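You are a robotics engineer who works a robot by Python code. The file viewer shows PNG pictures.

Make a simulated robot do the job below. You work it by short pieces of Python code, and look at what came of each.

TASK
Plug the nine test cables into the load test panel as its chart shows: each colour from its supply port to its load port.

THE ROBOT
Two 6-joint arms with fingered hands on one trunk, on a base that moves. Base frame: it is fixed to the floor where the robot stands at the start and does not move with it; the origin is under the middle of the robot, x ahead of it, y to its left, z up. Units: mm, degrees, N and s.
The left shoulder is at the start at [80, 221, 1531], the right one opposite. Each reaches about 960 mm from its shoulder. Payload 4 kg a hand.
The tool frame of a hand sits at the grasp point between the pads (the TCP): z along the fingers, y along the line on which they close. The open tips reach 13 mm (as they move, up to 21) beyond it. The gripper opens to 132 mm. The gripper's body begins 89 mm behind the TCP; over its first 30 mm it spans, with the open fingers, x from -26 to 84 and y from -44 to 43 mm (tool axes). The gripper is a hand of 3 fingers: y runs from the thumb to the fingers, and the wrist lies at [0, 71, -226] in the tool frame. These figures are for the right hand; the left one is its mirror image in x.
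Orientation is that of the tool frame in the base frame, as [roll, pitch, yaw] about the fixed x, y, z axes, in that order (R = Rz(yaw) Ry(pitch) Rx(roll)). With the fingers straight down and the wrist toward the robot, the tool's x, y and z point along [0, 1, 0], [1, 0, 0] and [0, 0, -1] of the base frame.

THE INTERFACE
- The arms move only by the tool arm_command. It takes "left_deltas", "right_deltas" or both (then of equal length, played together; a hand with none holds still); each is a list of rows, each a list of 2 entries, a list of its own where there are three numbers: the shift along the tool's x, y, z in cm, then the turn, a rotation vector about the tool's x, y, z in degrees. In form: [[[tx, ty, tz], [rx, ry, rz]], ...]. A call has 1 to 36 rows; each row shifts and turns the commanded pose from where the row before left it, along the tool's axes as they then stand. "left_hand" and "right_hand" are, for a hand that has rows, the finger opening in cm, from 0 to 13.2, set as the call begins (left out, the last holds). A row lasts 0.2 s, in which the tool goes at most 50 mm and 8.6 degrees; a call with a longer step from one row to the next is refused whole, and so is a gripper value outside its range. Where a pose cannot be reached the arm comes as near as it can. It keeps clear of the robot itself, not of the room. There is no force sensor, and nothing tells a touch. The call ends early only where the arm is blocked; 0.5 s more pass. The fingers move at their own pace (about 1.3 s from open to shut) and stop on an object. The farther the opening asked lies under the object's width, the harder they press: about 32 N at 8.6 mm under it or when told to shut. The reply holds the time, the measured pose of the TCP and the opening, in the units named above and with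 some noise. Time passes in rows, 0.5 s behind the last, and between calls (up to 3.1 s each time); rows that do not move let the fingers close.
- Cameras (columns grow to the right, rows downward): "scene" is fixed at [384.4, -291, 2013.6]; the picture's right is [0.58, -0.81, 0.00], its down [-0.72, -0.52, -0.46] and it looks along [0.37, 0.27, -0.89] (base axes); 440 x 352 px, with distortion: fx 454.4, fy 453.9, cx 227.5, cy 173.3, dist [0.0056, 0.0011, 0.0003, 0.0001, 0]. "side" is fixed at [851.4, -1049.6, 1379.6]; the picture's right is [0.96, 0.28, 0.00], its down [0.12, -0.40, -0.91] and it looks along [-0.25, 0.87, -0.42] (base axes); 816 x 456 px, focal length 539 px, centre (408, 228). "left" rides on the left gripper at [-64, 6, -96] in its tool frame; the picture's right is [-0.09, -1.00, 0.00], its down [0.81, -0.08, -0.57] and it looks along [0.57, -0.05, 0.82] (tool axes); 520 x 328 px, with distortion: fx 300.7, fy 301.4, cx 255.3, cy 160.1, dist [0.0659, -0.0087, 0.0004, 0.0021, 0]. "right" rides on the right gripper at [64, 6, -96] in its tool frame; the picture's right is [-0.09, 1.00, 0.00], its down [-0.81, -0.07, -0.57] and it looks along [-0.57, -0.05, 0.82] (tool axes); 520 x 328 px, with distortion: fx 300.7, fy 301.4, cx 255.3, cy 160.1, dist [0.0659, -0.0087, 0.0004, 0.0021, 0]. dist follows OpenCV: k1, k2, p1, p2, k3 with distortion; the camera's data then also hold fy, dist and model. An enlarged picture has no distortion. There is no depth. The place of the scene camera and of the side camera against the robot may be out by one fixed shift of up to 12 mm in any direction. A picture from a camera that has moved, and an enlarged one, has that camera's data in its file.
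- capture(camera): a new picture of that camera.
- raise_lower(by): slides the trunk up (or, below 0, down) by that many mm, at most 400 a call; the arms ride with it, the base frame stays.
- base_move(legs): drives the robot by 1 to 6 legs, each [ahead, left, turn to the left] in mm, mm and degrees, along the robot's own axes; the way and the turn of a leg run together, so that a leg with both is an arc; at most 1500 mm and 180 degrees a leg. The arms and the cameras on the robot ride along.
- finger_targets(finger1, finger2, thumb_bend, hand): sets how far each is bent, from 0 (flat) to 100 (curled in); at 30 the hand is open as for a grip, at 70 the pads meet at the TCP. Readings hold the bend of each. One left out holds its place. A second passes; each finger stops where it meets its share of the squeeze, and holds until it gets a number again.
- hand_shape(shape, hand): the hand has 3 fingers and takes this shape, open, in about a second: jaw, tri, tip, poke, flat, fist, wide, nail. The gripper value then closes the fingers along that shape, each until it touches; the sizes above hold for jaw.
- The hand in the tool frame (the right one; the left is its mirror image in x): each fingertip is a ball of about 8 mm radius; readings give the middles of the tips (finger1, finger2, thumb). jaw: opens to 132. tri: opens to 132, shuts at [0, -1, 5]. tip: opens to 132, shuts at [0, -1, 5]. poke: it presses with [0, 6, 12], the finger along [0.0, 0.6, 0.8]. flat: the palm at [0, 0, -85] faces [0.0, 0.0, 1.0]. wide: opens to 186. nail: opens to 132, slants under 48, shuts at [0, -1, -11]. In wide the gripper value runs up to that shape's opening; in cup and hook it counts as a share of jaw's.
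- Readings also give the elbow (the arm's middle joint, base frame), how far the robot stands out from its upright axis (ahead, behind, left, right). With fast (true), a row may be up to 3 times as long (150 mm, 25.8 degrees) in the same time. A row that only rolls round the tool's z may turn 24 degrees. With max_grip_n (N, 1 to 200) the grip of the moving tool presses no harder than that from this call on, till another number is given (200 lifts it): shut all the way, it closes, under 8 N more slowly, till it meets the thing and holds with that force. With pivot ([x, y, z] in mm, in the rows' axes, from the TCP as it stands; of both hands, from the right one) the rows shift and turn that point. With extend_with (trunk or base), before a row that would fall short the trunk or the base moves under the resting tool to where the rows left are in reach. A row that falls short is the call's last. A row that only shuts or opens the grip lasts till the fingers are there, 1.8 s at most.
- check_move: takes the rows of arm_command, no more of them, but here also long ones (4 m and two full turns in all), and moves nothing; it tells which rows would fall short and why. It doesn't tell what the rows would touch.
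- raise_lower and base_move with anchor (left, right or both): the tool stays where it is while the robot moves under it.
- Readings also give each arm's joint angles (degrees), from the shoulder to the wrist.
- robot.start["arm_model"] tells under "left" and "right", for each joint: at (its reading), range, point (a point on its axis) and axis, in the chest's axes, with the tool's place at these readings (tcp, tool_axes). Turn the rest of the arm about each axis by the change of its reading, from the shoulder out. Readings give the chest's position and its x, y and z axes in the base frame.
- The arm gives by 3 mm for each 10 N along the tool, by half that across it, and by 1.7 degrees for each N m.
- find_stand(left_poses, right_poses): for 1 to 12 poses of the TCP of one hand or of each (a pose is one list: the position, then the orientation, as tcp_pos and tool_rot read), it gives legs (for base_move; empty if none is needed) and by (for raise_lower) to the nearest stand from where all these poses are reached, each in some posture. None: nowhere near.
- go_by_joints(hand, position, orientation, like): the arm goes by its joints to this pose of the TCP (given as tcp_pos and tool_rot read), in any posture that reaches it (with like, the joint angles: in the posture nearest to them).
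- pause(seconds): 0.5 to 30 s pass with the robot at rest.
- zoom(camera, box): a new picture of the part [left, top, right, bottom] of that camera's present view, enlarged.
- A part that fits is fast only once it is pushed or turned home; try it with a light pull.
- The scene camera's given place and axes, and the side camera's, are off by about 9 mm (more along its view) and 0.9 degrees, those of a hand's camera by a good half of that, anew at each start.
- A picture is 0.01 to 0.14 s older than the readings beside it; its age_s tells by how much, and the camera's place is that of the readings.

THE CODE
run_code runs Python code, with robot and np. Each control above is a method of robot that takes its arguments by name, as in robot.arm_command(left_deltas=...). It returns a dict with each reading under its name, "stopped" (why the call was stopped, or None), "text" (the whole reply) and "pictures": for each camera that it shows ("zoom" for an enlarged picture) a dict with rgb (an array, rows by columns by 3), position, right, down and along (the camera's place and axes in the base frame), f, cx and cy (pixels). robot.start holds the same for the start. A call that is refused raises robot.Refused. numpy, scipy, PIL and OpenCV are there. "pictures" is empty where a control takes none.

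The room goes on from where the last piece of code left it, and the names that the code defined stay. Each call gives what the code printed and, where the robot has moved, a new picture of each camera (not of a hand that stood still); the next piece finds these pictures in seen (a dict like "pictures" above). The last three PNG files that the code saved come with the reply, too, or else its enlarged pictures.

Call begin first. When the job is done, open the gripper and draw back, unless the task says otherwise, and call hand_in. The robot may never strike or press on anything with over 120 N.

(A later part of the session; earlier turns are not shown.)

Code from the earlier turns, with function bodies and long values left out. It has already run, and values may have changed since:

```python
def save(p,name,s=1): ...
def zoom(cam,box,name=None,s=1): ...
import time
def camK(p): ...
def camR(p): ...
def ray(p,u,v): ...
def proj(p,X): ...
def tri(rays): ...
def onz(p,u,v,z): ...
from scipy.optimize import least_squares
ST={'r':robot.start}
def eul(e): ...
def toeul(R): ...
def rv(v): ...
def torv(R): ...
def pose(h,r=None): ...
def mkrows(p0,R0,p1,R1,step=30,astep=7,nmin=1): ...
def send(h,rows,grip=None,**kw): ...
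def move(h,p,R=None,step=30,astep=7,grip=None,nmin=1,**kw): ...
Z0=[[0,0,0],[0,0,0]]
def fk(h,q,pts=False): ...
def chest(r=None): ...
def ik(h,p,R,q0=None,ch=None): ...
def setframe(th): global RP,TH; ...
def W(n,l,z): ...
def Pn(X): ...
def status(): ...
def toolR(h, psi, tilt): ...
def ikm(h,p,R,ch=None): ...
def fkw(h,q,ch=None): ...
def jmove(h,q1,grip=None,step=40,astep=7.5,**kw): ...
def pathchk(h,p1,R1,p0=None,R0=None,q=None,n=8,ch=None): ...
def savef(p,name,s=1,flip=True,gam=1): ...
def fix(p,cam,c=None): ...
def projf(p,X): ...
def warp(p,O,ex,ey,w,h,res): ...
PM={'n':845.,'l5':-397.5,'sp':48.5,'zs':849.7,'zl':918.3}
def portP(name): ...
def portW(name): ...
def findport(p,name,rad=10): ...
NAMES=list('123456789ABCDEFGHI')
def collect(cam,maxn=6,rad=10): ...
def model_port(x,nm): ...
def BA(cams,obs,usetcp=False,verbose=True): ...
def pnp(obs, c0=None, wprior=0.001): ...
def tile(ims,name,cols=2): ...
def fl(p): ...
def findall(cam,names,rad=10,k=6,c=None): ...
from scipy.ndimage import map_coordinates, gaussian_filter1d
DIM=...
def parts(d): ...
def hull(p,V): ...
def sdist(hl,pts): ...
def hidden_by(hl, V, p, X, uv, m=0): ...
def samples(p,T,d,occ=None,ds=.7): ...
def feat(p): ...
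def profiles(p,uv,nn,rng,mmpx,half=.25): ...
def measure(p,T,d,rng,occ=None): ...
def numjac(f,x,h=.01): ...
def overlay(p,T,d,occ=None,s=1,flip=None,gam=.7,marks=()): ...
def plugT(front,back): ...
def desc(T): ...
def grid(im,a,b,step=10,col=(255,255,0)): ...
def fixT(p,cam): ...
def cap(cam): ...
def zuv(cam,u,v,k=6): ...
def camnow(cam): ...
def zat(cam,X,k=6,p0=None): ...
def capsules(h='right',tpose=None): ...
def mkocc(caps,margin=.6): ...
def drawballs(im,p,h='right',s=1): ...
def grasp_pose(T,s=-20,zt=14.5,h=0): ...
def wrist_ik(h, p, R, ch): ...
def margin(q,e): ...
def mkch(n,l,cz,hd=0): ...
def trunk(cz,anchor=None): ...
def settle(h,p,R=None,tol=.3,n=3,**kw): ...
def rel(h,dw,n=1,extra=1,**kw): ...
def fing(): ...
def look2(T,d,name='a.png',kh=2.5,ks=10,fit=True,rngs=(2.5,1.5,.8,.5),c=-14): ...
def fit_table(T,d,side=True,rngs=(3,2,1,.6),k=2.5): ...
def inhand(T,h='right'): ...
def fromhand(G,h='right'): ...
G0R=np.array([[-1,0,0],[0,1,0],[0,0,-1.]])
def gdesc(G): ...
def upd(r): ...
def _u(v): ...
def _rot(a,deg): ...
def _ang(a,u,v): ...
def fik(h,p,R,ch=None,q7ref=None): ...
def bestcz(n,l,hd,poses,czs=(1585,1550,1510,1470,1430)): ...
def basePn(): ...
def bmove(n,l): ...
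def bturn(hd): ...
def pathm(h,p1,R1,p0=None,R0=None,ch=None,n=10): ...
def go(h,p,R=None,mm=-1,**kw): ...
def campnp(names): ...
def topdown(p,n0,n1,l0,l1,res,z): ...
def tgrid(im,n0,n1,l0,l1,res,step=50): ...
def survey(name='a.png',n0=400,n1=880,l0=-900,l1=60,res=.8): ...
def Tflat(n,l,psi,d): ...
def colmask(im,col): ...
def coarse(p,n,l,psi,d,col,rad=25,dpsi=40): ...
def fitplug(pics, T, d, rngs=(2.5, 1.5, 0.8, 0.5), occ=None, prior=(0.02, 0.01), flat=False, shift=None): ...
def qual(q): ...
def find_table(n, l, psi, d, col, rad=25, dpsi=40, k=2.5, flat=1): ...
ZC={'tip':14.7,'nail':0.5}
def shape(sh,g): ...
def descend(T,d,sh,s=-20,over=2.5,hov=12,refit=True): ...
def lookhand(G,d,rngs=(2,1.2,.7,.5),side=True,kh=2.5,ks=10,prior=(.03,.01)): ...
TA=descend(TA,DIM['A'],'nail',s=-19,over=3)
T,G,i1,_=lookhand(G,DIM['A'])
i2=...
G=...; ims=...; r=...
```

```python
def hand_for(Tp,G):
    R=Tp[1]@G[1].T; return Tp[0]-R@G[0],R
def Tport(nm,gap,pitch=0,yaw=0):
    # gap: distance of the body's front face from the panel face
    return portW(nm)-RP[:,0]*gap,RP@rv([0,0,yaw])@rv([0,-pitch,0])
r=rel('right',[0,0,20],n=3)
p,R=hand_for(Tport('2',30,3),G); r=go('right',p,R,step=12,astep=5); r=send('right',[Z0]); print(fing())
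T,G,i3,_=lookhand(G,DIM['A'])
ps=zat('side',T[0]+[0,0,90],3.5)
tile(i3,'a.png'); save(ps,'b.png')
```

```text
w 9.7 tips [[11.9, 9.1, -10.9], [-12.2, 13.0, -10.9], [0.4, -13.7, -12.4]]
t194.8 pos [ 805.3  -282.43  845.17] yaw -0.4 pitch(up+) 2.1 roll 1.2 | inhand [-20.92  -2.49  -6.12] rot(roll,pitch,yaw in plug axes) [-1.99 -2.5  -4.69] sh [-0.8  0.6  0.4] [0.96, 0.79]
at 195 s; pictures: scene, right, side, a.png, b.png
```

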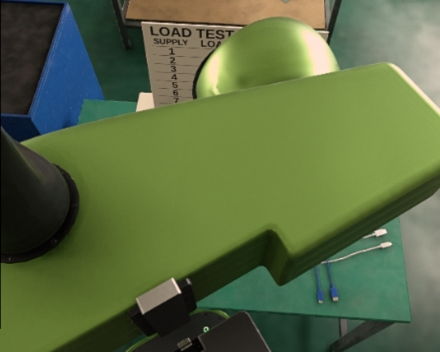

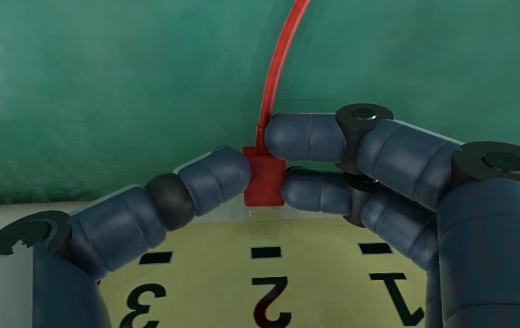

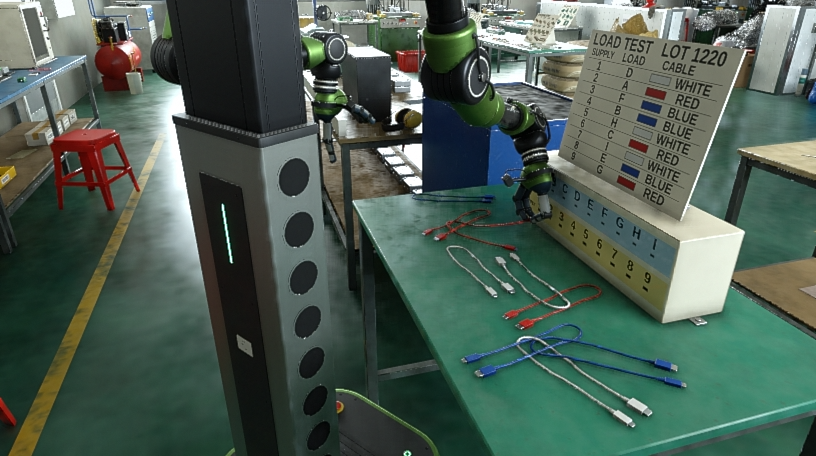

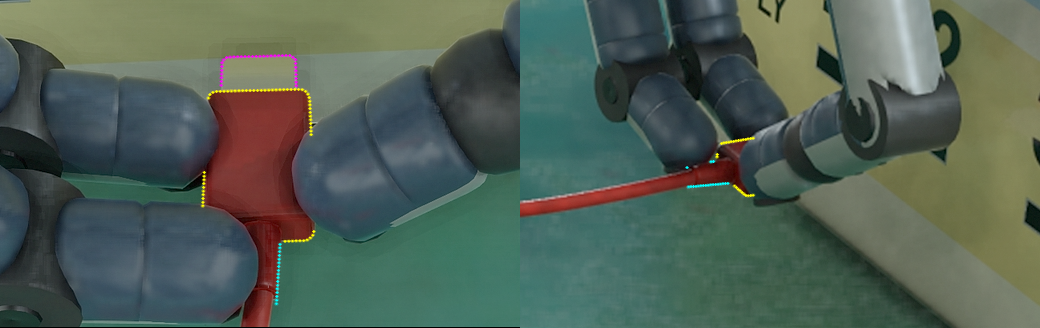

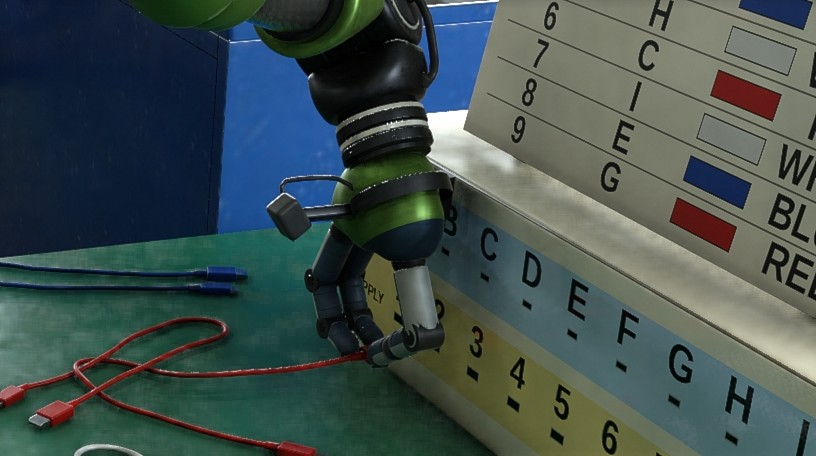

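```python
USED=set()
PS={'s':(13.2,5.7),'l':(9.5,3.6)}
def applyc(p,c,o):
    # small world-frame correction c=(shift, rotvec deg) about point o
    q=dict(p); Rr=rv(c[3:]); q['position']=o+Rr@(p['position']-o)+c[:3]; q['right'],q['down'],q['along']=(Rr@camR(p)).T; return q
def portobs(nm,occ=None,k=5,rad=3.5):
    p=zat('right',portW(nm),k); d=findport(p,nm,rad)
    if not d: return None
    O=portW(nm)+RP[:,1]*d['dl']+np.array([0,0,d['dz']]); pts=[projf(p,O+RP[:,1]*s*d['w']/2) for s in(-1,1)]
    return nm,p,d['uv'],pts
def locate(nm,maxn=4,verbose=False):
    p0=camnow('right'); occ=mkocc(capsules(),.3); obs=[]; tp,tR=pose('right')
    for n_ in sorted(NAMES,key=lambda a:np.linalg.norm(portP(a)-portP(nm)))[:9]:
        if n_ in USED: continue
        X=portW(n_); pw,ph=PS['s' if n_.isdigit() else 'l']; C=np.array([X+RP[:,1]*a*(pw/2+.6)+[0,0,b*(ph/2+.6)] for a in(-1,1) for b in(-1,1)]); uv=projf(p0,C)
        if (uv<3).any() or (uv[:,0]>516).any() or (uv[:,1]>324).any() or occ(p0,C).any(): continue
        o=portobs(n_)
        if o: obs.append(o)
        if len(obs)>=maxn: break
    def f(c):
        o=[]
        for n_,p,uv,pts in obs:
            q=applyc(p,c,tp); X=portW(n_); mm=((X-q['position'])@q['along'])/q['f']; o+=list((projf(q,X)-uv)*mm/.04)
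            pw=PS['s' if n_.isdigit() else 'l'][0]; o.append((np.linalg.norm(projf(q,X+RP[:,1]*pw/2)-projf(q,X-RP[:,1]*pw/2))-np.linalg.norm(pts[0]-pts[1]))*mm/.07)
        return np.r_[o,c[:3]/.6,c[3:]/.15]
    s=least_squares(f,np.zeros(6),loss='soft_l1',f_scale=2)
    if verbose: print('ports',[o[0] for o in obs],'corr',Pn(s.x[:3]),s.x[3:],'res',abs(s.fun[:-6]).max().round(1) if obs else None)
    return s.x,[o[0] for o in obs]
def atport(nm,G,d,rngs=(1.2,.7,.45),side=True,kh=3.2,verbose=True,prior=(.15,.05)):
    c,used=locate(nm); tp,tR=pose('right'); Rr=rv(c[3:]); tp2,tR2=tp+c[:3],Rr@tR
    T=(tp2+tR2@G[0],tR2@G[1]); pics=[applyc(zat('right',fromhand(G)[0]+T[1]@[-11,0,0],kh),c,tp)]
    if side: pics.append(zat('side',T[0]+T[1]@[-20,0,0],10))
    occ=mkocc(capsules(tpose=(tp2,tR2)))
    def occ2(p,X): return occ(p,X)|(Pn(X)[:,0]>PM['n']-.3)
    T,sh,q=fitplug(pics,T,d,rngs,occ=occ2,shift=(.12 if len(used)>1 else .4) if side else None,prior=prior); Th=(T[0]-sh,T[1]); G=(tR2.T@(Th[0]-tp2),tR2.T@T[1])
    Tm=(T[0]-sh*.5,T[1]); tip=Pn(Tm[0]+T[1]@[d['T'],0,0])-portP(nm); R=RP.T@T[1]
    ang=np.degrees([np.arctan2(R[1,0],R[0,0]),np.arcsin(R[2,0]),np.arctan2(R[2,1],R[2,2])])
    ims=[overlay(pics[0],Th,d,occ2,marks=[portW(nm)])]+([overlay(pics[1],T,d,occ2)[64:392,148:668]] if side else [])
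    if verbose: print('t%.1f'%ST['r']['time'],'tip-port',tip,'ypr',ang.round(1),'| G',G[0],torv(G0R.T@G[1]).round(1),'c',Pn(c[:3]).round(1),'sh',Pn(sh).round(1),''.join(used),qual(q),'w',ST['r']['right_grip_width'])
    return dict(T=Tm,G=G,tip=tip,ang=ang,ims=ims,q=qual(q),hand=(tp2,tR2),c=c)
m=atport('2',G,DIM['A']); m=atport('2',m['G'],DIM['A'],side=False); m=atport('2',m['G'],DIM['A']); G=m['G']
def relpose(dp,dR=None,about=None,n=1,extra=1,**kw):
    p0,R0=pose('right'); dR=np.eye(3) if dR is None else dR; about=p0 if about is None else about
    return send('right',mkrows(p0,R0,about+dR@(p0-about)+dp,dR@R0,step=10,astep=3,nmin=n)+[Z0]*extra,**kw)
Td=Tport('2',8.8+5,3); dR=Td[1]@m['T'][1].T
relpose(Td[0]-m['T'][0],dR,m['T'][0]); m=atport('2',G,DIM['A']); G=m['G']
ps=zat('side',T[0]+[0,0,90],5)
tile(m['ims'],'a.png'); save(ps,'b.png')
```

```text
t194.8 tip-port [-21.83  -0.52   0.07] ypr [-0.4  1.7  0.9] | G [-20.72  -2.48  -6.36] [-2.3 -2.1 -4.7] c [-0.3 -0.2 -0.5] sh [-0.3  0.5  0.5] 2 [0.96, 0.55] w 9.7
t194.8 tip-port [-21.35  -0.78  -0.46] ypr [-0.5  2.1  0.8] | G [-21.05  -2.52  -6.  ] [-2.4 -2.5 -4.8] c [-0.3 -0.2 -0.5] sh [0. 0. 0.] 2 [0.96] w 9.7
t194.8 tip-port [-21.83  -0.51   0.1 ] ypr [-0.4  1.7  1. ] | G [-20.73  -2.48  -6.35] [-2.2 -2.1 -4.7] c [-0.3 -0.2 -0.5] sh [-0.3  0.5  0.5] 2 [0.96, 0.64] w 9.7
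t195.7 tip-port [-4.99  0.07  0.85] ypr [-0.1  2.8 -0.2] | G [-20.47  -2.48  -6.6 ] [-2.4 -1.9 -4.8] c [-0.9  0.2 -0.2] sh [-0.3  0.7  0.7] 2 [0.96, 0.61] w 9.7
at 196 s; pictures: scene, right, side, a.png, b.png
```

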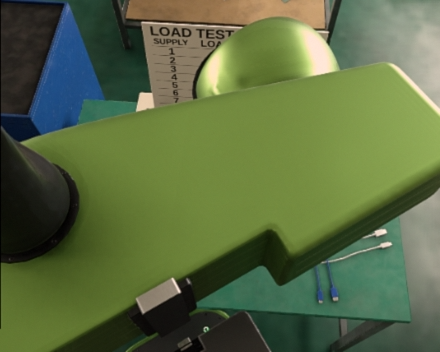

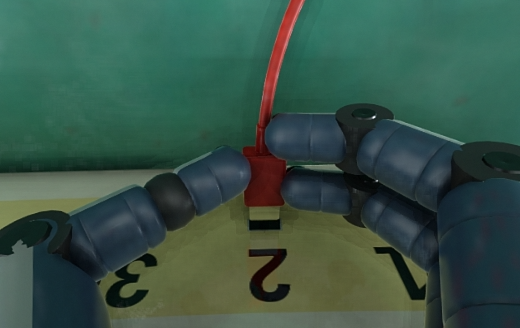

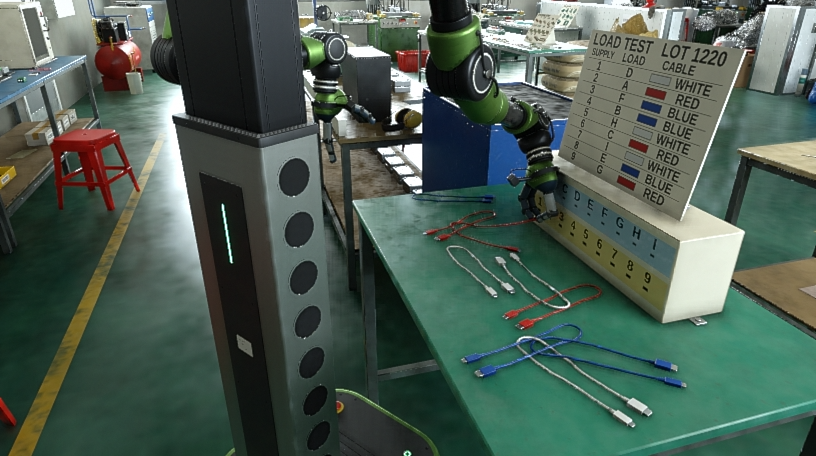

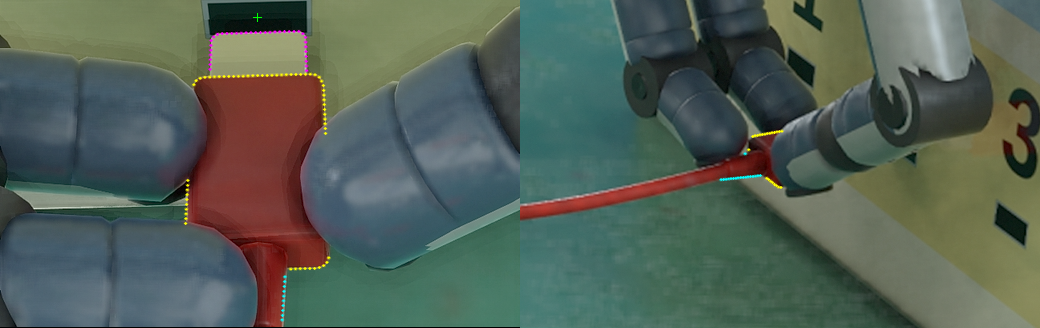

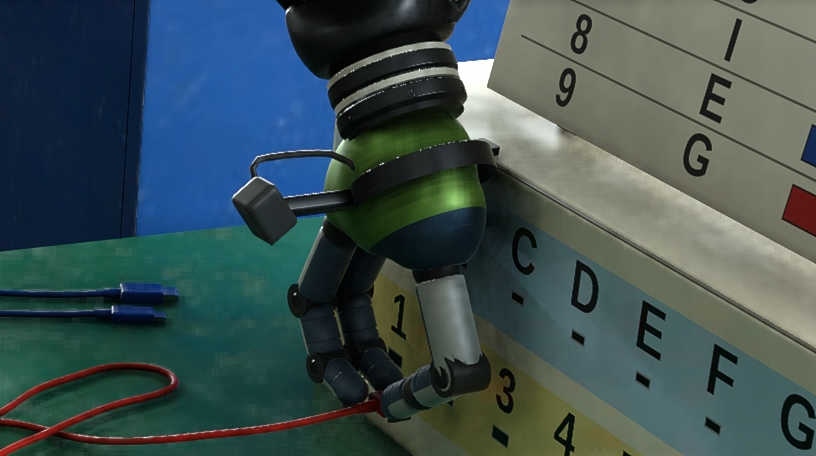

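```python
ims=[]
for dp in [(3,0,-.4),(2,0,0),(2,0,0),(2,0,0)]:
    relpose(W(*dp)); m=atport('2',G,DIM['A']); G=m['G']; ims.append(m['ims'][0]); print('   tcp',Pn(pose('right')[0]),ST['r']['right_tool_rot'])
    if m['q'][0]<.7: break
ps=zat('side',T[0]+[0,0,90],5)
tile(ims,'a.png'); save(ps,'b.png')
```

```text
t196.5 tip-port [-1.71 -0.    0.97] ypr [0.1 3.6 0.3] | G [-20.94  -2.5   -6.08] [-2.  -2.6 -4.7] c [0. 0. 0.] sh [-0.7  0.4  0.1]  [0.97, 0.78] w 9.7
   tcp [ 804.87 -281.73  839.  ] [177.9, 1.1, -143.0]
t197.2 tip-port [-0.31 -0.47 -1.01] ypr [0.2 2.3 2.1] | G [-20.87  -2.64  -5.91] [-0.2 -1.3 -4.5] c [0. 0. 0.] sh [0.  0.3 0.7]  [0.96, 0.75] w 9.6
   tcp [ 805.96 -282.06  837.1 ] [177.9, 1.1, -143.0]
t197.7 tip-port [ 1.02 -0.68 -0.4 ] ypr [0.2 2.1 2.4] | G [-20.84  -2.66  -5.82] [ 0.1 -1.2 -4.6] c [0. 0. 0.] sh [-0.5  0.4  0.1]  [1.0, 0.76] w 9.6
   tcp [ 807.6  -282.27  838.1 ] [177.9, 1.1, -143.0]
t198.3 tip-port [ 4.01 -0.82 -0.82] ypr [0.9 1.7 3.4] | G [-20.6   -2.45  -5.51] [ 1.2 -0.8 -3.9] c [0. 0. 0.] sh [0.4 0.1 0.8]  [0.94, 0.46] w 9.6
   tcp [ 810.36 -282.58  837.7 ] [177.9, 1.1, -143.0]
at 198 s; pictures: scene, right, side, a.png, b.png
```

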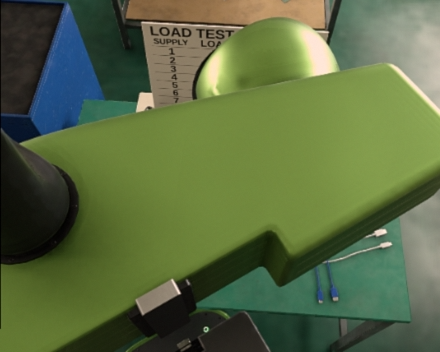

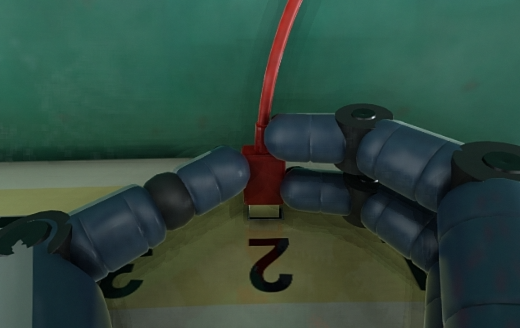

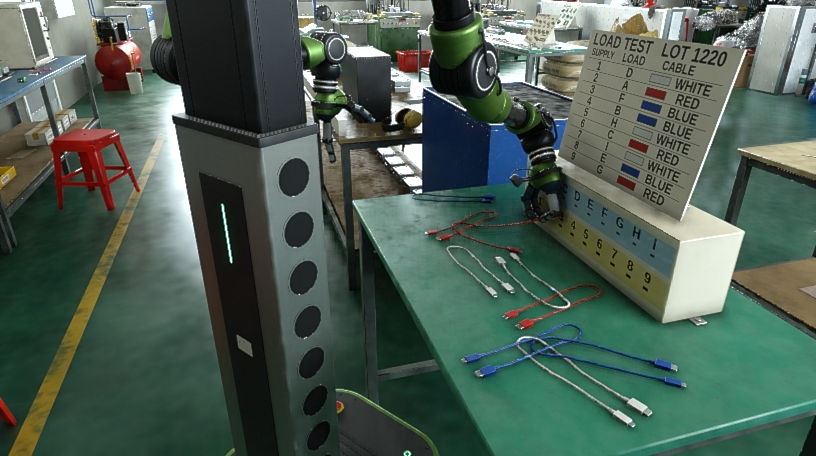

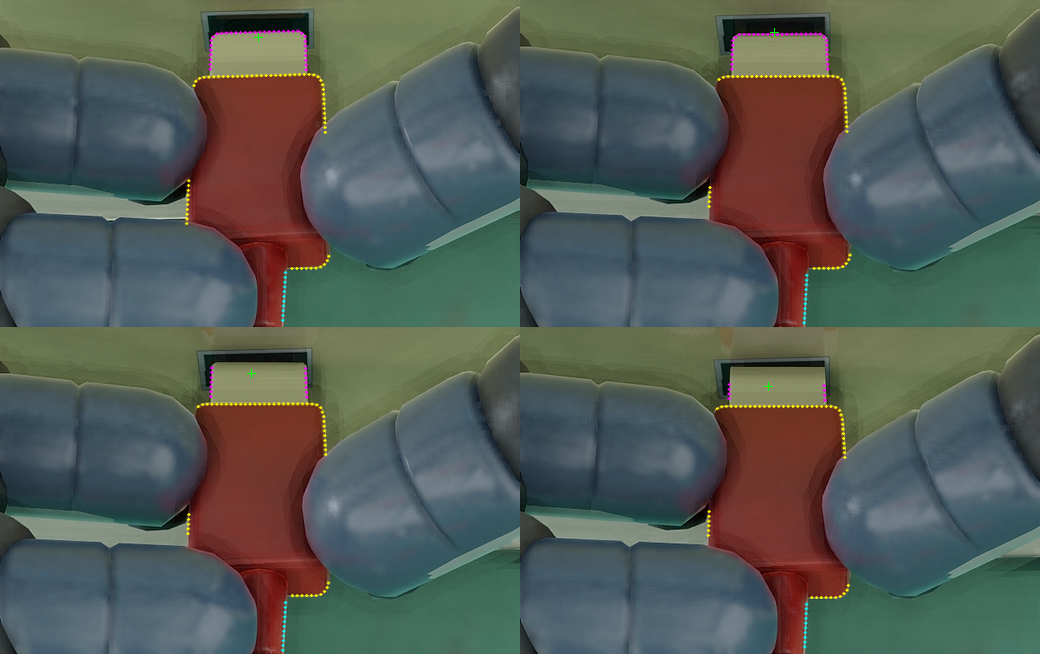

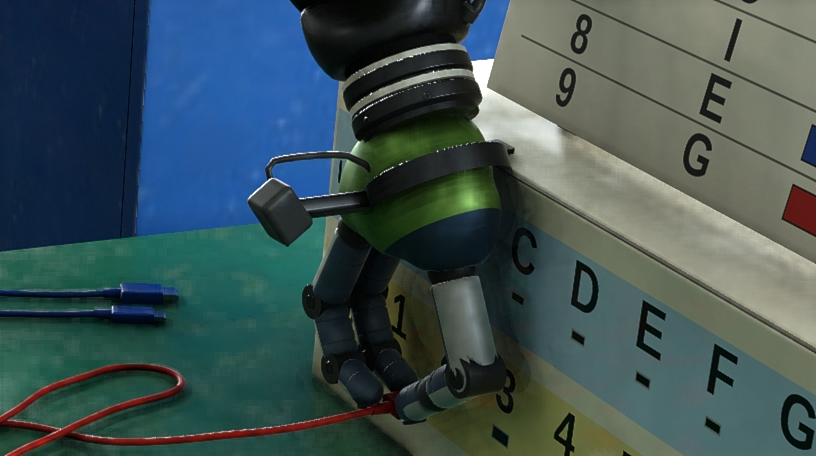

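```python
ims=[]
def pitchR(a): return rv(RP@np.array([0,-a,0.]))
for dp,a in [((1,.3,0),2),((2,0,0),1.5),((2,0,0),0),((2,0,0),0)]:
    relpose(W(*dp),pitchR(a),portW('2')+W(-6,0,0)); m=atport('2',G,DIM['A']); G=m['G']; ims.append(m['ims'][0]); print('   tcp',Pn(pose('right')[0]),ST['r']['right_tool_rot'])
    if m['q'][0]<.7: break
tile(ims,'a.png')
```

```text
t198.9 tip-port [ 2.39 -1.22 -0.23] ypr [0.3 2.1 2.2] | G [-19.98  -2.63  -5.19] [ 0.2  0.6 -4.4] c [0. 0. 0.] sh [-0.7  0.5  0.2]  [0.98, 0.7] w 9.6
   tcp [ 810.06 -282.87  838.3 ] [178.1, 2.8, -143.1]
t199.7 tip-port [ 3.2  -0.29  0.17] ypr [1.1 5.3 0.9] | G [-19.99  -2.3   -4.66] [-1.1 -1.2 -3.6] c [0. 0. 0.] sh [-0.6  0.2 -0.2]  [0.92, 0.68] w 9.4
   tcp [ 811.01 -282.29  838.4 ] [178.3, 4.2, -143.0]
t200.4 tip-port [ 4.47  0.58 -0.53] ypr [ 1.   5.3 -1.3] | G [-19.51  -2.35  -4.87] [-3.3 -1.1 -3.8] c [0. 0. 0.] sh [-0.3  0.2 -0.1]  [0.96, 0.71] w 9.1
   tcp [ 812.6  -281.28  837.5 ] [178.3, 4.2, -143.0]
t201.0 tip-port [ 4.49  0.63 -0.75] ypr [ 1.3  5.4 -1.6] | G [-19.07  -2.15  -5.  ] [-3.6 -1.2 -3.6] c [0. 0. 0.] sh [0.2 0.1 0.2]  [0.96, 0.7] w 9.1
   tcp [ 812.85 -281.44  837.  ] [178.3, 4.2, -142.9]
at 201 s; pictures: scene, right, side, a.png
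```

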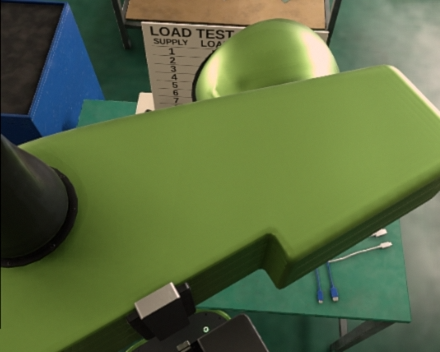

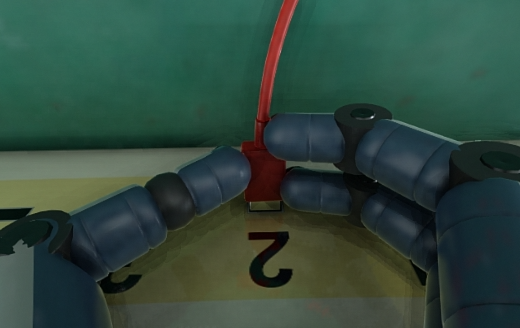

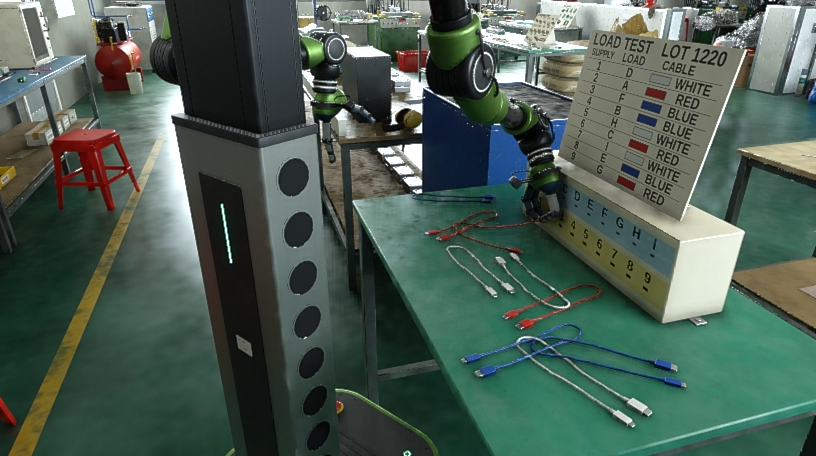

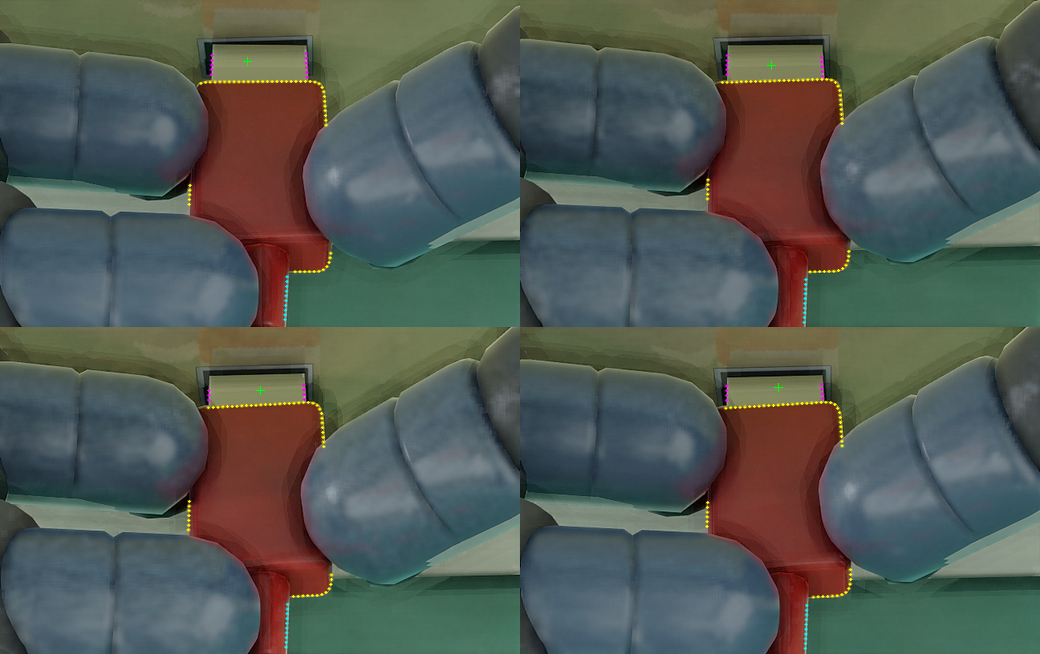

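```python
ims=[]
for dp in [(-4,0,0),(0,0,1.5),(0,0,1.5),(3,0,0)]:
    relpose(W(*dp)); m=atport('2',G,DIM['A']); G=m['G']; ims.append(m['ims'][0]); print('   tcp',Pn(pose('right')[0]),ST['r']['right_tool_rot'])
    if m['q'][0]<.7: break
tile(ims,'a.png')
```

```text
t201.7 tip-port [ 4.59  0.57 -0.83] ypr [ 1.2  5.4 -1.7] | G [-19.34  -2.25  -4.92] [-3.6 -1.1 -3.6] c [0. 0. 0.] sh [0.2 0.  0.3]  [0.96, 0.8] w 9.1
   tcp [ 812.68 -281.33  836.9 ] [178.4, 4.3, -143.0]
t202.2 tip-port [ 5.19  1.02 -1.13] ypr [ 1.6  4.  -1.1] | G [-19.28  -2.14  -4.43] [-3.   0.4 -3.2] c [0. 0. 0.] sh [-0.4  0.3  0.2]  [0.94, 0.85] w 9.0
   tcp [ 813.59 -281.19  837.3 ] [178.3, 4.4, -143.0]
t202.7 tip-port [ 4.23 -0.19 -0.74] ypr [ 1.8  2.3 -1.7] | G [-18.99  -2.08  -3.55] [-3.6  2.1 -3. ] c [0. 0. 0.] sh [0.  0.3 0.8]  [0.92, 0.83] w 8.7
   tcp [ 812.66 -282.5   838.6 ] [178.3, 4.4, -143.0]
t203.5 tip-port [ 7.05 -0.41  0.76] ypr [ 2.3 -0.4  3.3] | G [-19.3   -2.59  -4.57] [ 1.5  4.5 -2.7] c [0. 0. 0.] sh [ 0.2 -0.2 -0.4]  [0.89, 0.27] w 7.7
   tcp [ 815.09 -282.02  840.1 ] [178.3, 4.3, -143.0]
at 204 s; pictures: scene, right, side, a.png
```

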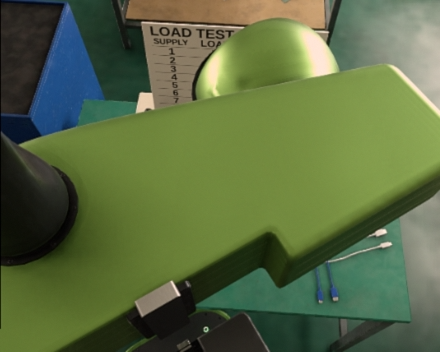

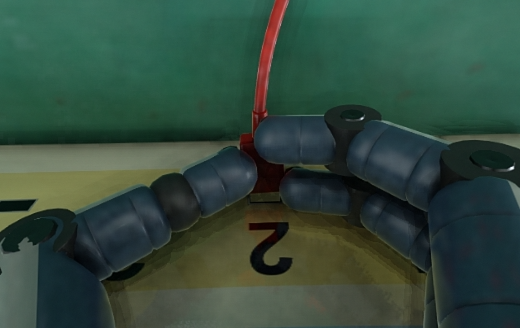

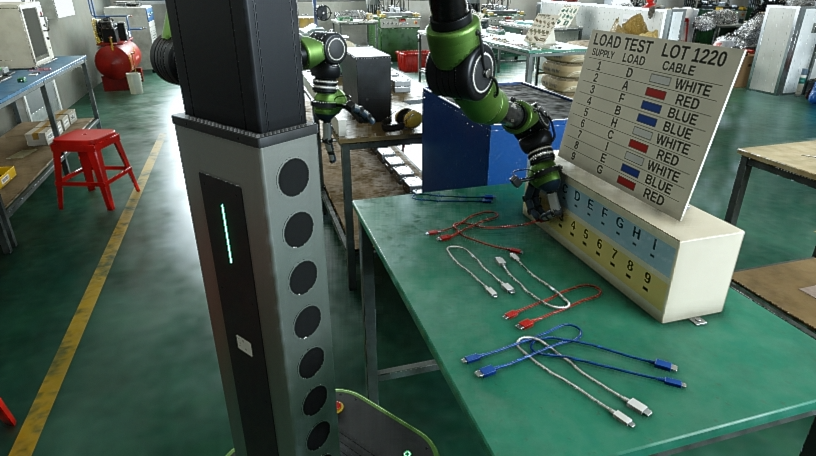

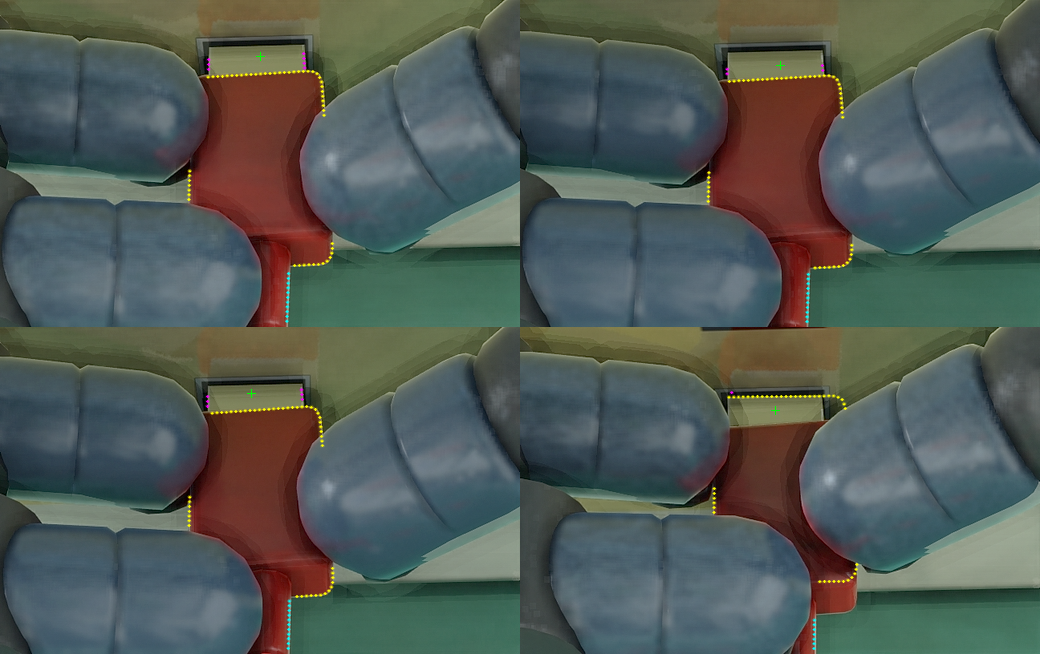

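```python
r=send('right',[Z0]*2,grip=30,max_grip_n=200)
relpose(W(-8,0,4))
def fitport(nm,d,T=None,gap=None,rngs=(2.5,1.5,.8,.5),kh=3,side=True,ks=10,prior=(.05,.02)):
    T=T or Tport(nm,gap); m=atport(nm,inhand(T),d,rngs,side,kh,verbose=False,prior=prior)
    print('t%.1f'%ST['r']['time'],nm,'tip-port',m['tip'],'gap %.2f'%(PM['n']-Pn(m['T'][0])[0]),'ypr',m['ang'].round(1),m['q']); return m
m=fitport('2',DIM['A'],gap=4.3); tile(m['ims'],'a.png')
```

```text
t205.9 2 tip-port [ 4.69  3.4  -1.44] gap 4.09 ypr [ 3.9 -0.5 -2.2] [0.15, 0.71]
at 206 s; pictures: scene, right, side, a.png
```

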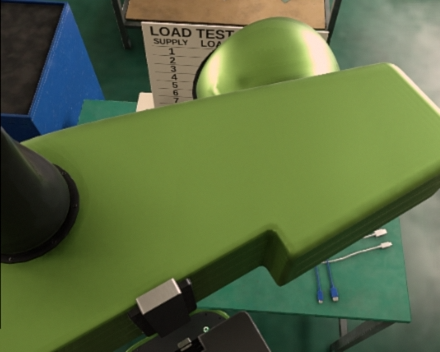

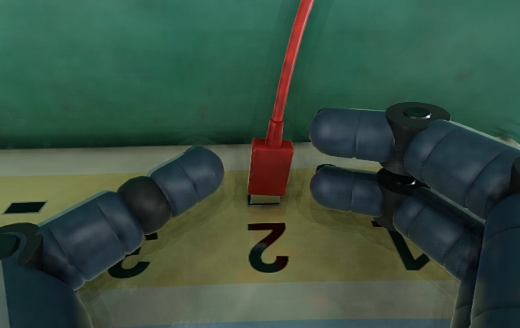

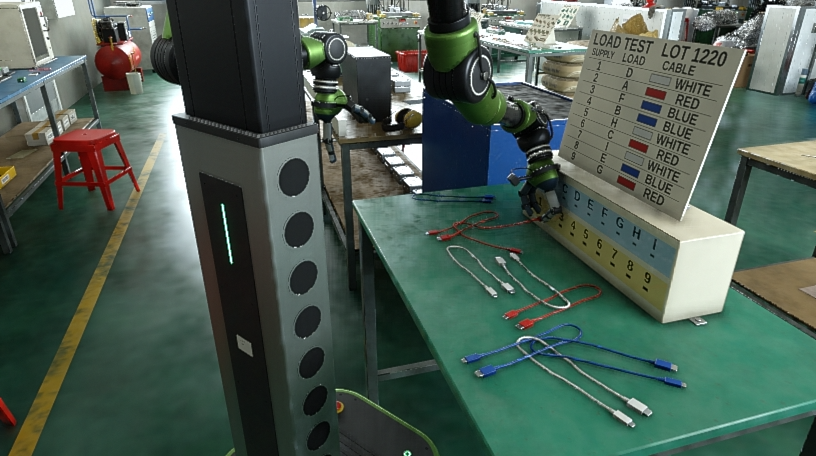

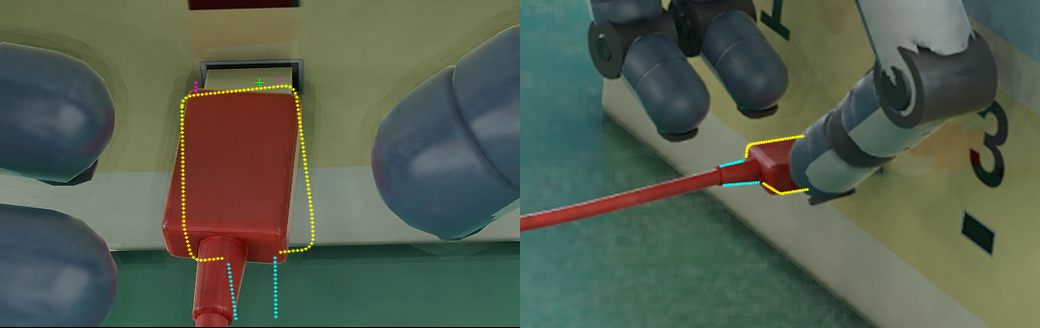

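```python
def escore(p,T,d,occ,rng=1.0):
    S_,mmpx=samples(p,T,d,occ,1.2); uv=np.concatenate([s[0] for s in S_]); nn=np.concatenate([s[1] for s in S_])
    if len(uv)<8: return 0
    s,g,_=profiles(p,uv,nn,rng,mmpx); w=np.exp(-.5*(s*mmpx/(rng*.8))**2)
    return np.minimum((g*w).max(1),.35).sum()/(len(uv)+8)
def search(pics,cands,d,occ,top=4,**kw):
    sc=[sum(escore(p,T,d,occ)*(1 if p['cam']!='side' else .5) for p in pics) for T in cands]; out=[]
    for i in np.argsort(sc)[::-1][:top]:
        T,sh,q=fitplug(pics,cands[i],d,(1.5,.8,.5),occ=occ,**kw); out.append((sum(v*(1 if p['cam']!='side' else .5) for v,p in zip(qual(q),pics)),T,sh,q))
    return max(out,key=lambda o:o[0])[1:]
def fitport(nm,d,gaps=(0,2,4,6),kh=2.6,ks=10,side=True,yaws=range(-15,16,5),pitches=(-5,0,5,10,15)):
    c,used=locate(nm); tp,tR=pose('right'); tp2,tR2=tp+c[:3],rv(c[3:])@tR; X=portW(nm)+W(-16,0,0)
    pics=[applyc(zat('right',X,kh),c,tp)]+([zat('side',X,ks)] if side else []); occ=mkocc(capsules(tpose=(tp2,tR2)))
    def occ2(p,X): return occ(p,X)|(Pn(X)[:,0]>PM['n']-.3)
    cands=[]
    for g in gaps:
        for y in yaws:
            for pt in pitches:
                R=RP@rv([0,0,y])@rv([0,-pt,0]); cands.append((portW(nm)+RP[:,0]*1.5-R[:,0]*(g+1.5),R))
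    T,sh,q=search(pics,cands,d,occ2,shift=(.15 if len(used)>1 else .5) if side else None,prior=(.1,.02)); R=RP.T@T[1]
    ang=np.degrees([np.arctan2(R[1,0],R[0,0]),np.arcsin(R[2,0]),np.arctan2(R[2,1],R[2,2])]); e=Pn(T[0])-portP(nm)
    print('t%.1f'%ST['r']['time'],nm,'front-port',e,'ypr',ang.round(1),qual(q),''.join(used))
    return dict(T=T,G=(tR2.T@(T[0]-sh-tp2),tR2.T@T[1]),gap=-e[0],ang=ang,q=qual(q),ims=[overlay(pics[0],(T[0]-sh,T[1]),d,occ2)]+([overlay(pics[1],T,d,occ2)[64:392,148:668]] if side else []))
t0=time.time(); m=fitport('2',DIM['A']); print(time.time()-t0)
p3=zat('right',portW('3'),10); p2=zat('right',portW('2'),10)
tile(m['ims']+[overlay(p3,None,None,gam=.4),overlay(p2,None,None,gam=.4)],'a.png')
```

```text
t205.9 2 front-port [-3.47  2.61 -1.51] ypr [-6.6  4.6 -0.9] [0.75, 0.86] 
4.313487768173218
at 206 s; pictures: a.png
```

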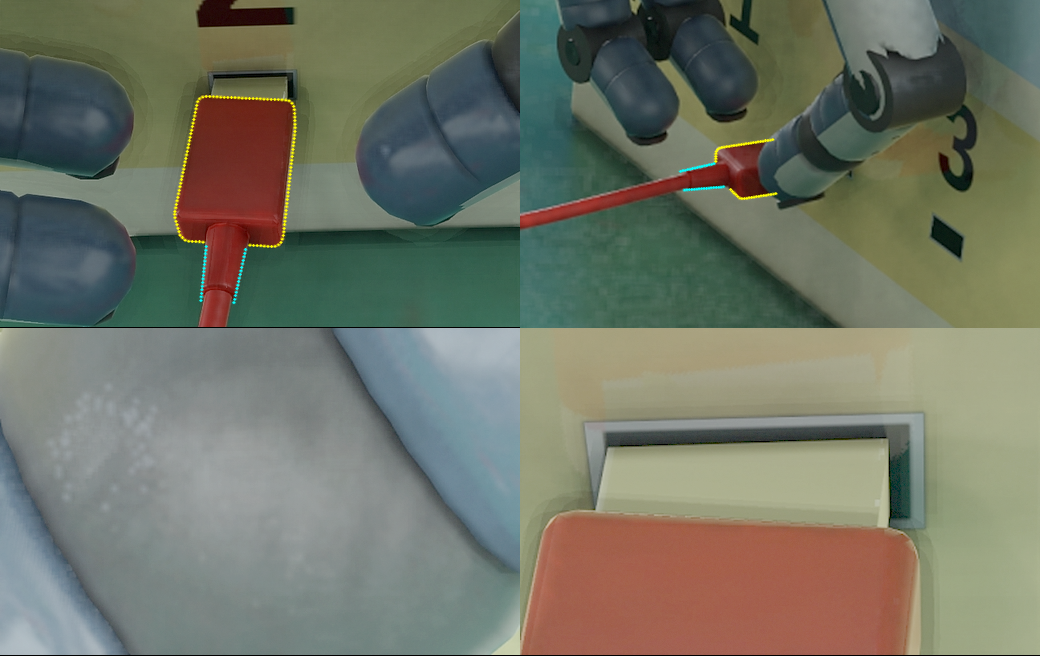

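```python
def Gmk(x,y,z,pitchdown,yaw,roll=0): return np.array([x,y,z],float),G0R@rv([roll,pitchdown,yaw])
Gd=Gmk(-20.5,-2,-8.8,8,-3.5)
p,R=hand_for(Tport('2',3.8),Gd); print(Pn(p),toeul(R))
r=go('right',p,R,step=4,astep=2); r=send('right',[Z0]); print(Pn(pose('right')[0]-p))
r=send('right',[Z0],grip=0,max_grip_n=7); r=send('right',[Z0]*2,grip=0,max_grip_n=20); print(fing())
m=fitport('2',DIM['A'],gaps=(2,4,6),yaws=(-5,0,5),pitches=(-5,0,5)); G=m['G']; print(gdesc(G)); tile(m['ims'],'a.png')
```

```text
[ 813.04 -281.71  833.43] [-179.75    7.99 -144.28]
[-1.27 -0.69 -0.83]
w 9.4 tips [[12.2, 11.8, -11.8], [-12.2, 16.0, -11.0], [0.1, -11.7, -13.5]]
t209.6 2 front-port [-4.3   0.99 -1.27] ypr [-3.5  2.6 -1.1] [0.85, 0.88] 
inhand [-21.87  -0.54  -7.21] rot(roll,pitch,yaw in plug axes) [-1.74  5.53 -6.9 ]
at 210 s; pictures: scene, right, side, a.png
```

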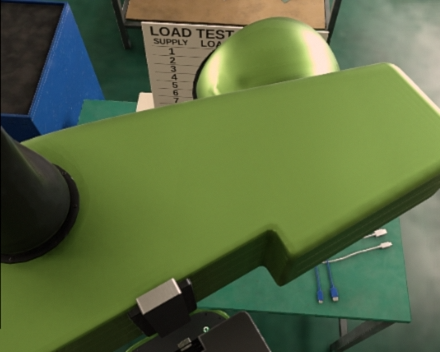

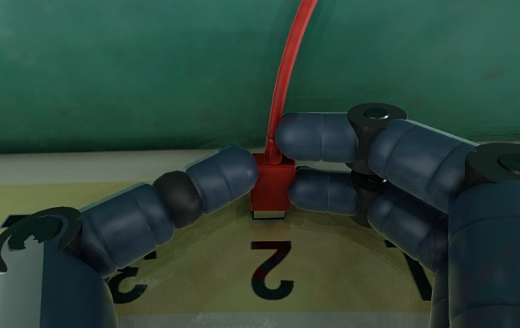

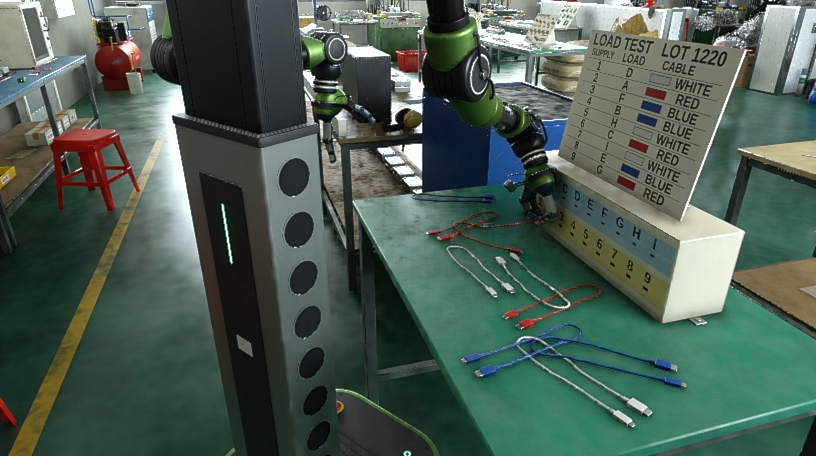

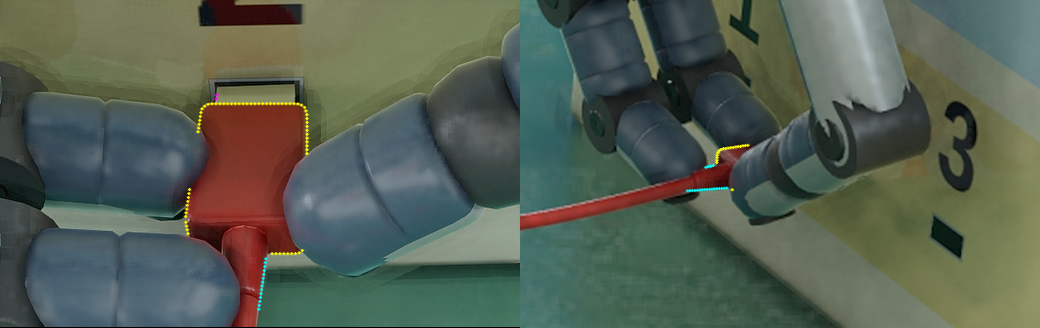

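```python
relpose(W(0,-.7,1.0),rv([0,0,2.5])@pitchR(-1.5),portW('2')); ims=[]
for i in range(5):
    if i: relpose(W(1.5,0,0))
    m=atport('2',G,DIM['A']); G=m['G']; ims.append(m['ims'][0]); print('   tcp',Pn(pose('right')[0]),ST['r']['right_tool_rot'])
    if m['q'][0]<.6: break
tile(ims[-4:],'a.png')
```

```text
t210.4 tip-port [ 3.88 -0.51 -0.44] ypr [ 0.5  0.1 -1.8] | G [-22.28   0.05  -6.29] [-2.2  6.5 -5.6] c [0. 0. 0.] sh [-0.3  0.2  0.4]  [0.91, 0.8] w 9.4
   tcp [ 809.93 -285.51  835.6 ] [179.9, 6.5, -141.6]
t211.0 tip-port [ 3.92 -0.46 -0.52] ypr [ 0.8  0.6 -1.7] | G [-22.15   0.28  -6.66] [-2.1  5.9 -5.2] c [0. 0. 0.] sh [-0.2  0.3  0.3]  [0.88, 0.87] w 9.5
   tcp [ 810.13 -285.75  835.1 ] [179.9, 6.5, -141.7]
t211.5 tip-port [5.13 0.32 0.07] ypr [ 1.   1.5 -2.4] | G [-22.17   0.44  -6.5 ] [-2.7  5.  -5. ] c [0. 0. 0.] sh [-0.9  0.2 -0.6]  [0.96, 0.48] w 9.5
   tcp [ 811.67 -285.18  836.2 ] [-180.0, 6.4, -141.6]
t212.0 tip-port [5.76 0.22 0.16] ypr [ 0.8  2.  -2.4] | G [-22.25   0.32  -6.39] [-2.8  4.5 -5.3] c [0. 0. 0.] sh [-0.3  0.1 -0.2]  [0.96, 0.61] w 9.5
   tcp [ 811.86 -285.07  836.1 ] [-180.0, 6.4, -141.6]
t212.5 tip-port [5.73 0.27 0.17] ypr [ 1.3  2.1 -2.4] | G [-22.03   0.61  -6.55] [-2.7  4.4 -4.8] c [0. 0. 0.] sh [-0.4  0.1 -0.2]  [0.95, 0.53] w 9.8
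   tcp [ 812.15 -285.37  836.  ] [-180.0, 6.4, -141.6]
at 213 s; pictures: scene, side, a.png
```

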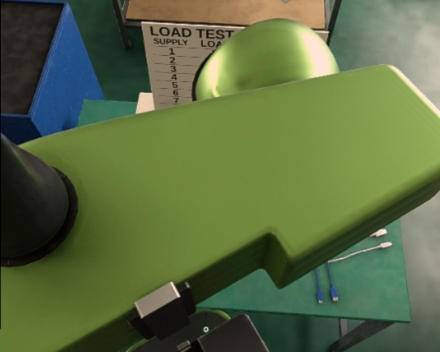

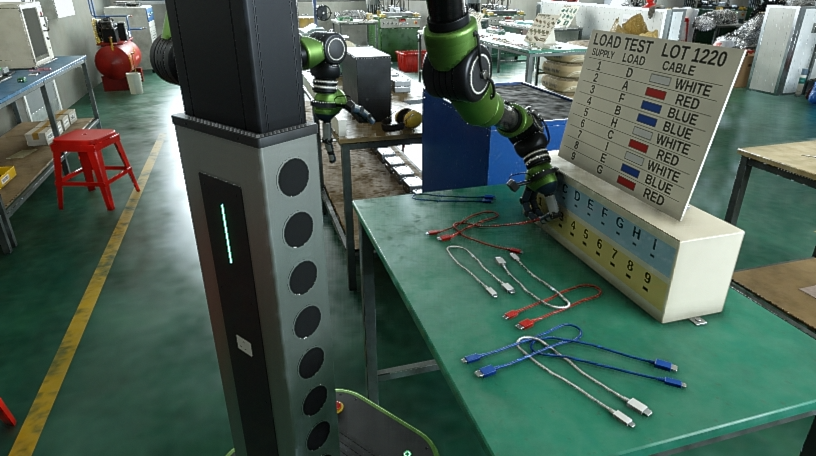

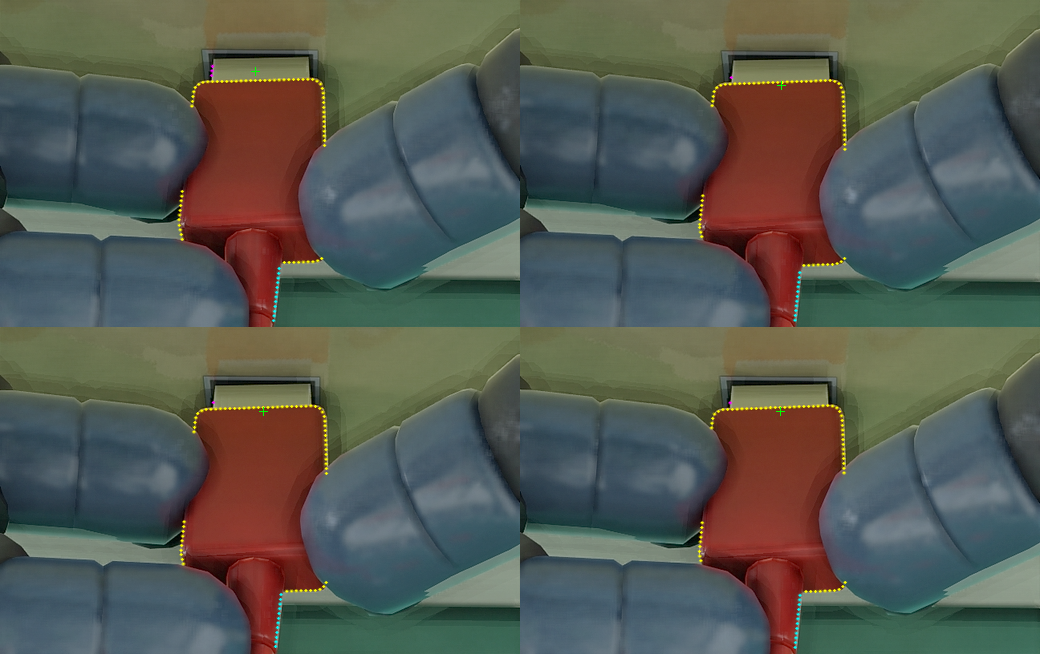

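```python
def shellgap(G,d,p=None):
    T=fromhand(G); p=p or zat('right',T[0]+T[1]@[2,0,0],6); res=.04
    im,a,b=warp(p,T[0]+T[1]@[5,0,d['h']/2],T[1][:,0],T[1][:,1],12,d['w']*.6,res); g=np.log(im.astype(float).mean(2).mean(0)+10); dg=gaussian_filter1d(g,2,order=1)
    x=a+5; ok=x>.8; k=np.argmin(np.where(ok,dg,9)); return round(float(x[k]),2),round(float(-dg[k]*5),2)
print(shellgap(G,DIM['A'])); acc=0; ims=[]
for i in range(7):
    relpose(W(-1.5,0,0)); acc-=1.5
    m=atport('2',G,DIM['A'],side=False,verbose=False); G=m['G']; s=shellgap(G,DIM['A']); print(acc,'shell',s,'G',G[0],'tcp',Pn(pose('right')[0]),m['q']); ims.append(m['ims'][0])
    if s[0]>6.5: break
tile(ims[-2:],'a.png')
```

```text
(5.34, 1.18)
-1.5 shell (5.26, 1.19) G [-21.95   0.52  -6.14] tcp [ 812.2  -285.28  836.6 ] [0.96]
-3.0 shell (5.26, 1.24) G [-22.02   0.4   -6.17] tcp [ 812.09 -285.09  836.5 ] [0.96]
-4.5 shell (5.3, 1.26) G [-22.16   0.3   -6.24] tcp [ 811.92 -284.98  836.3 ] [0.96]
-6.0 shell (5.3, 1.37) G [-22.39   0.11  -6.37] tcp [ 811.63 -284.69  836.2 ] [0.96]
-7.5 shell (5.26, 1.42) G [-22.68  -0.06  -5.96] tcp [ 810.52 -283.63  834.7 ] [0.95]
-9.0 shell (5.42, 1.42) G [-23.02  -0.23  -5.76] tcp [ 810.13 -283.5   834.9 ] [0.93]
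-10.5 shell (5.86, 1.31) G [-23.06  -0.32  -5.78] tcp [ 810.01 -283.31  835.5 ] [0.93]
at 216 s; pictures: scene, side, a.png
```

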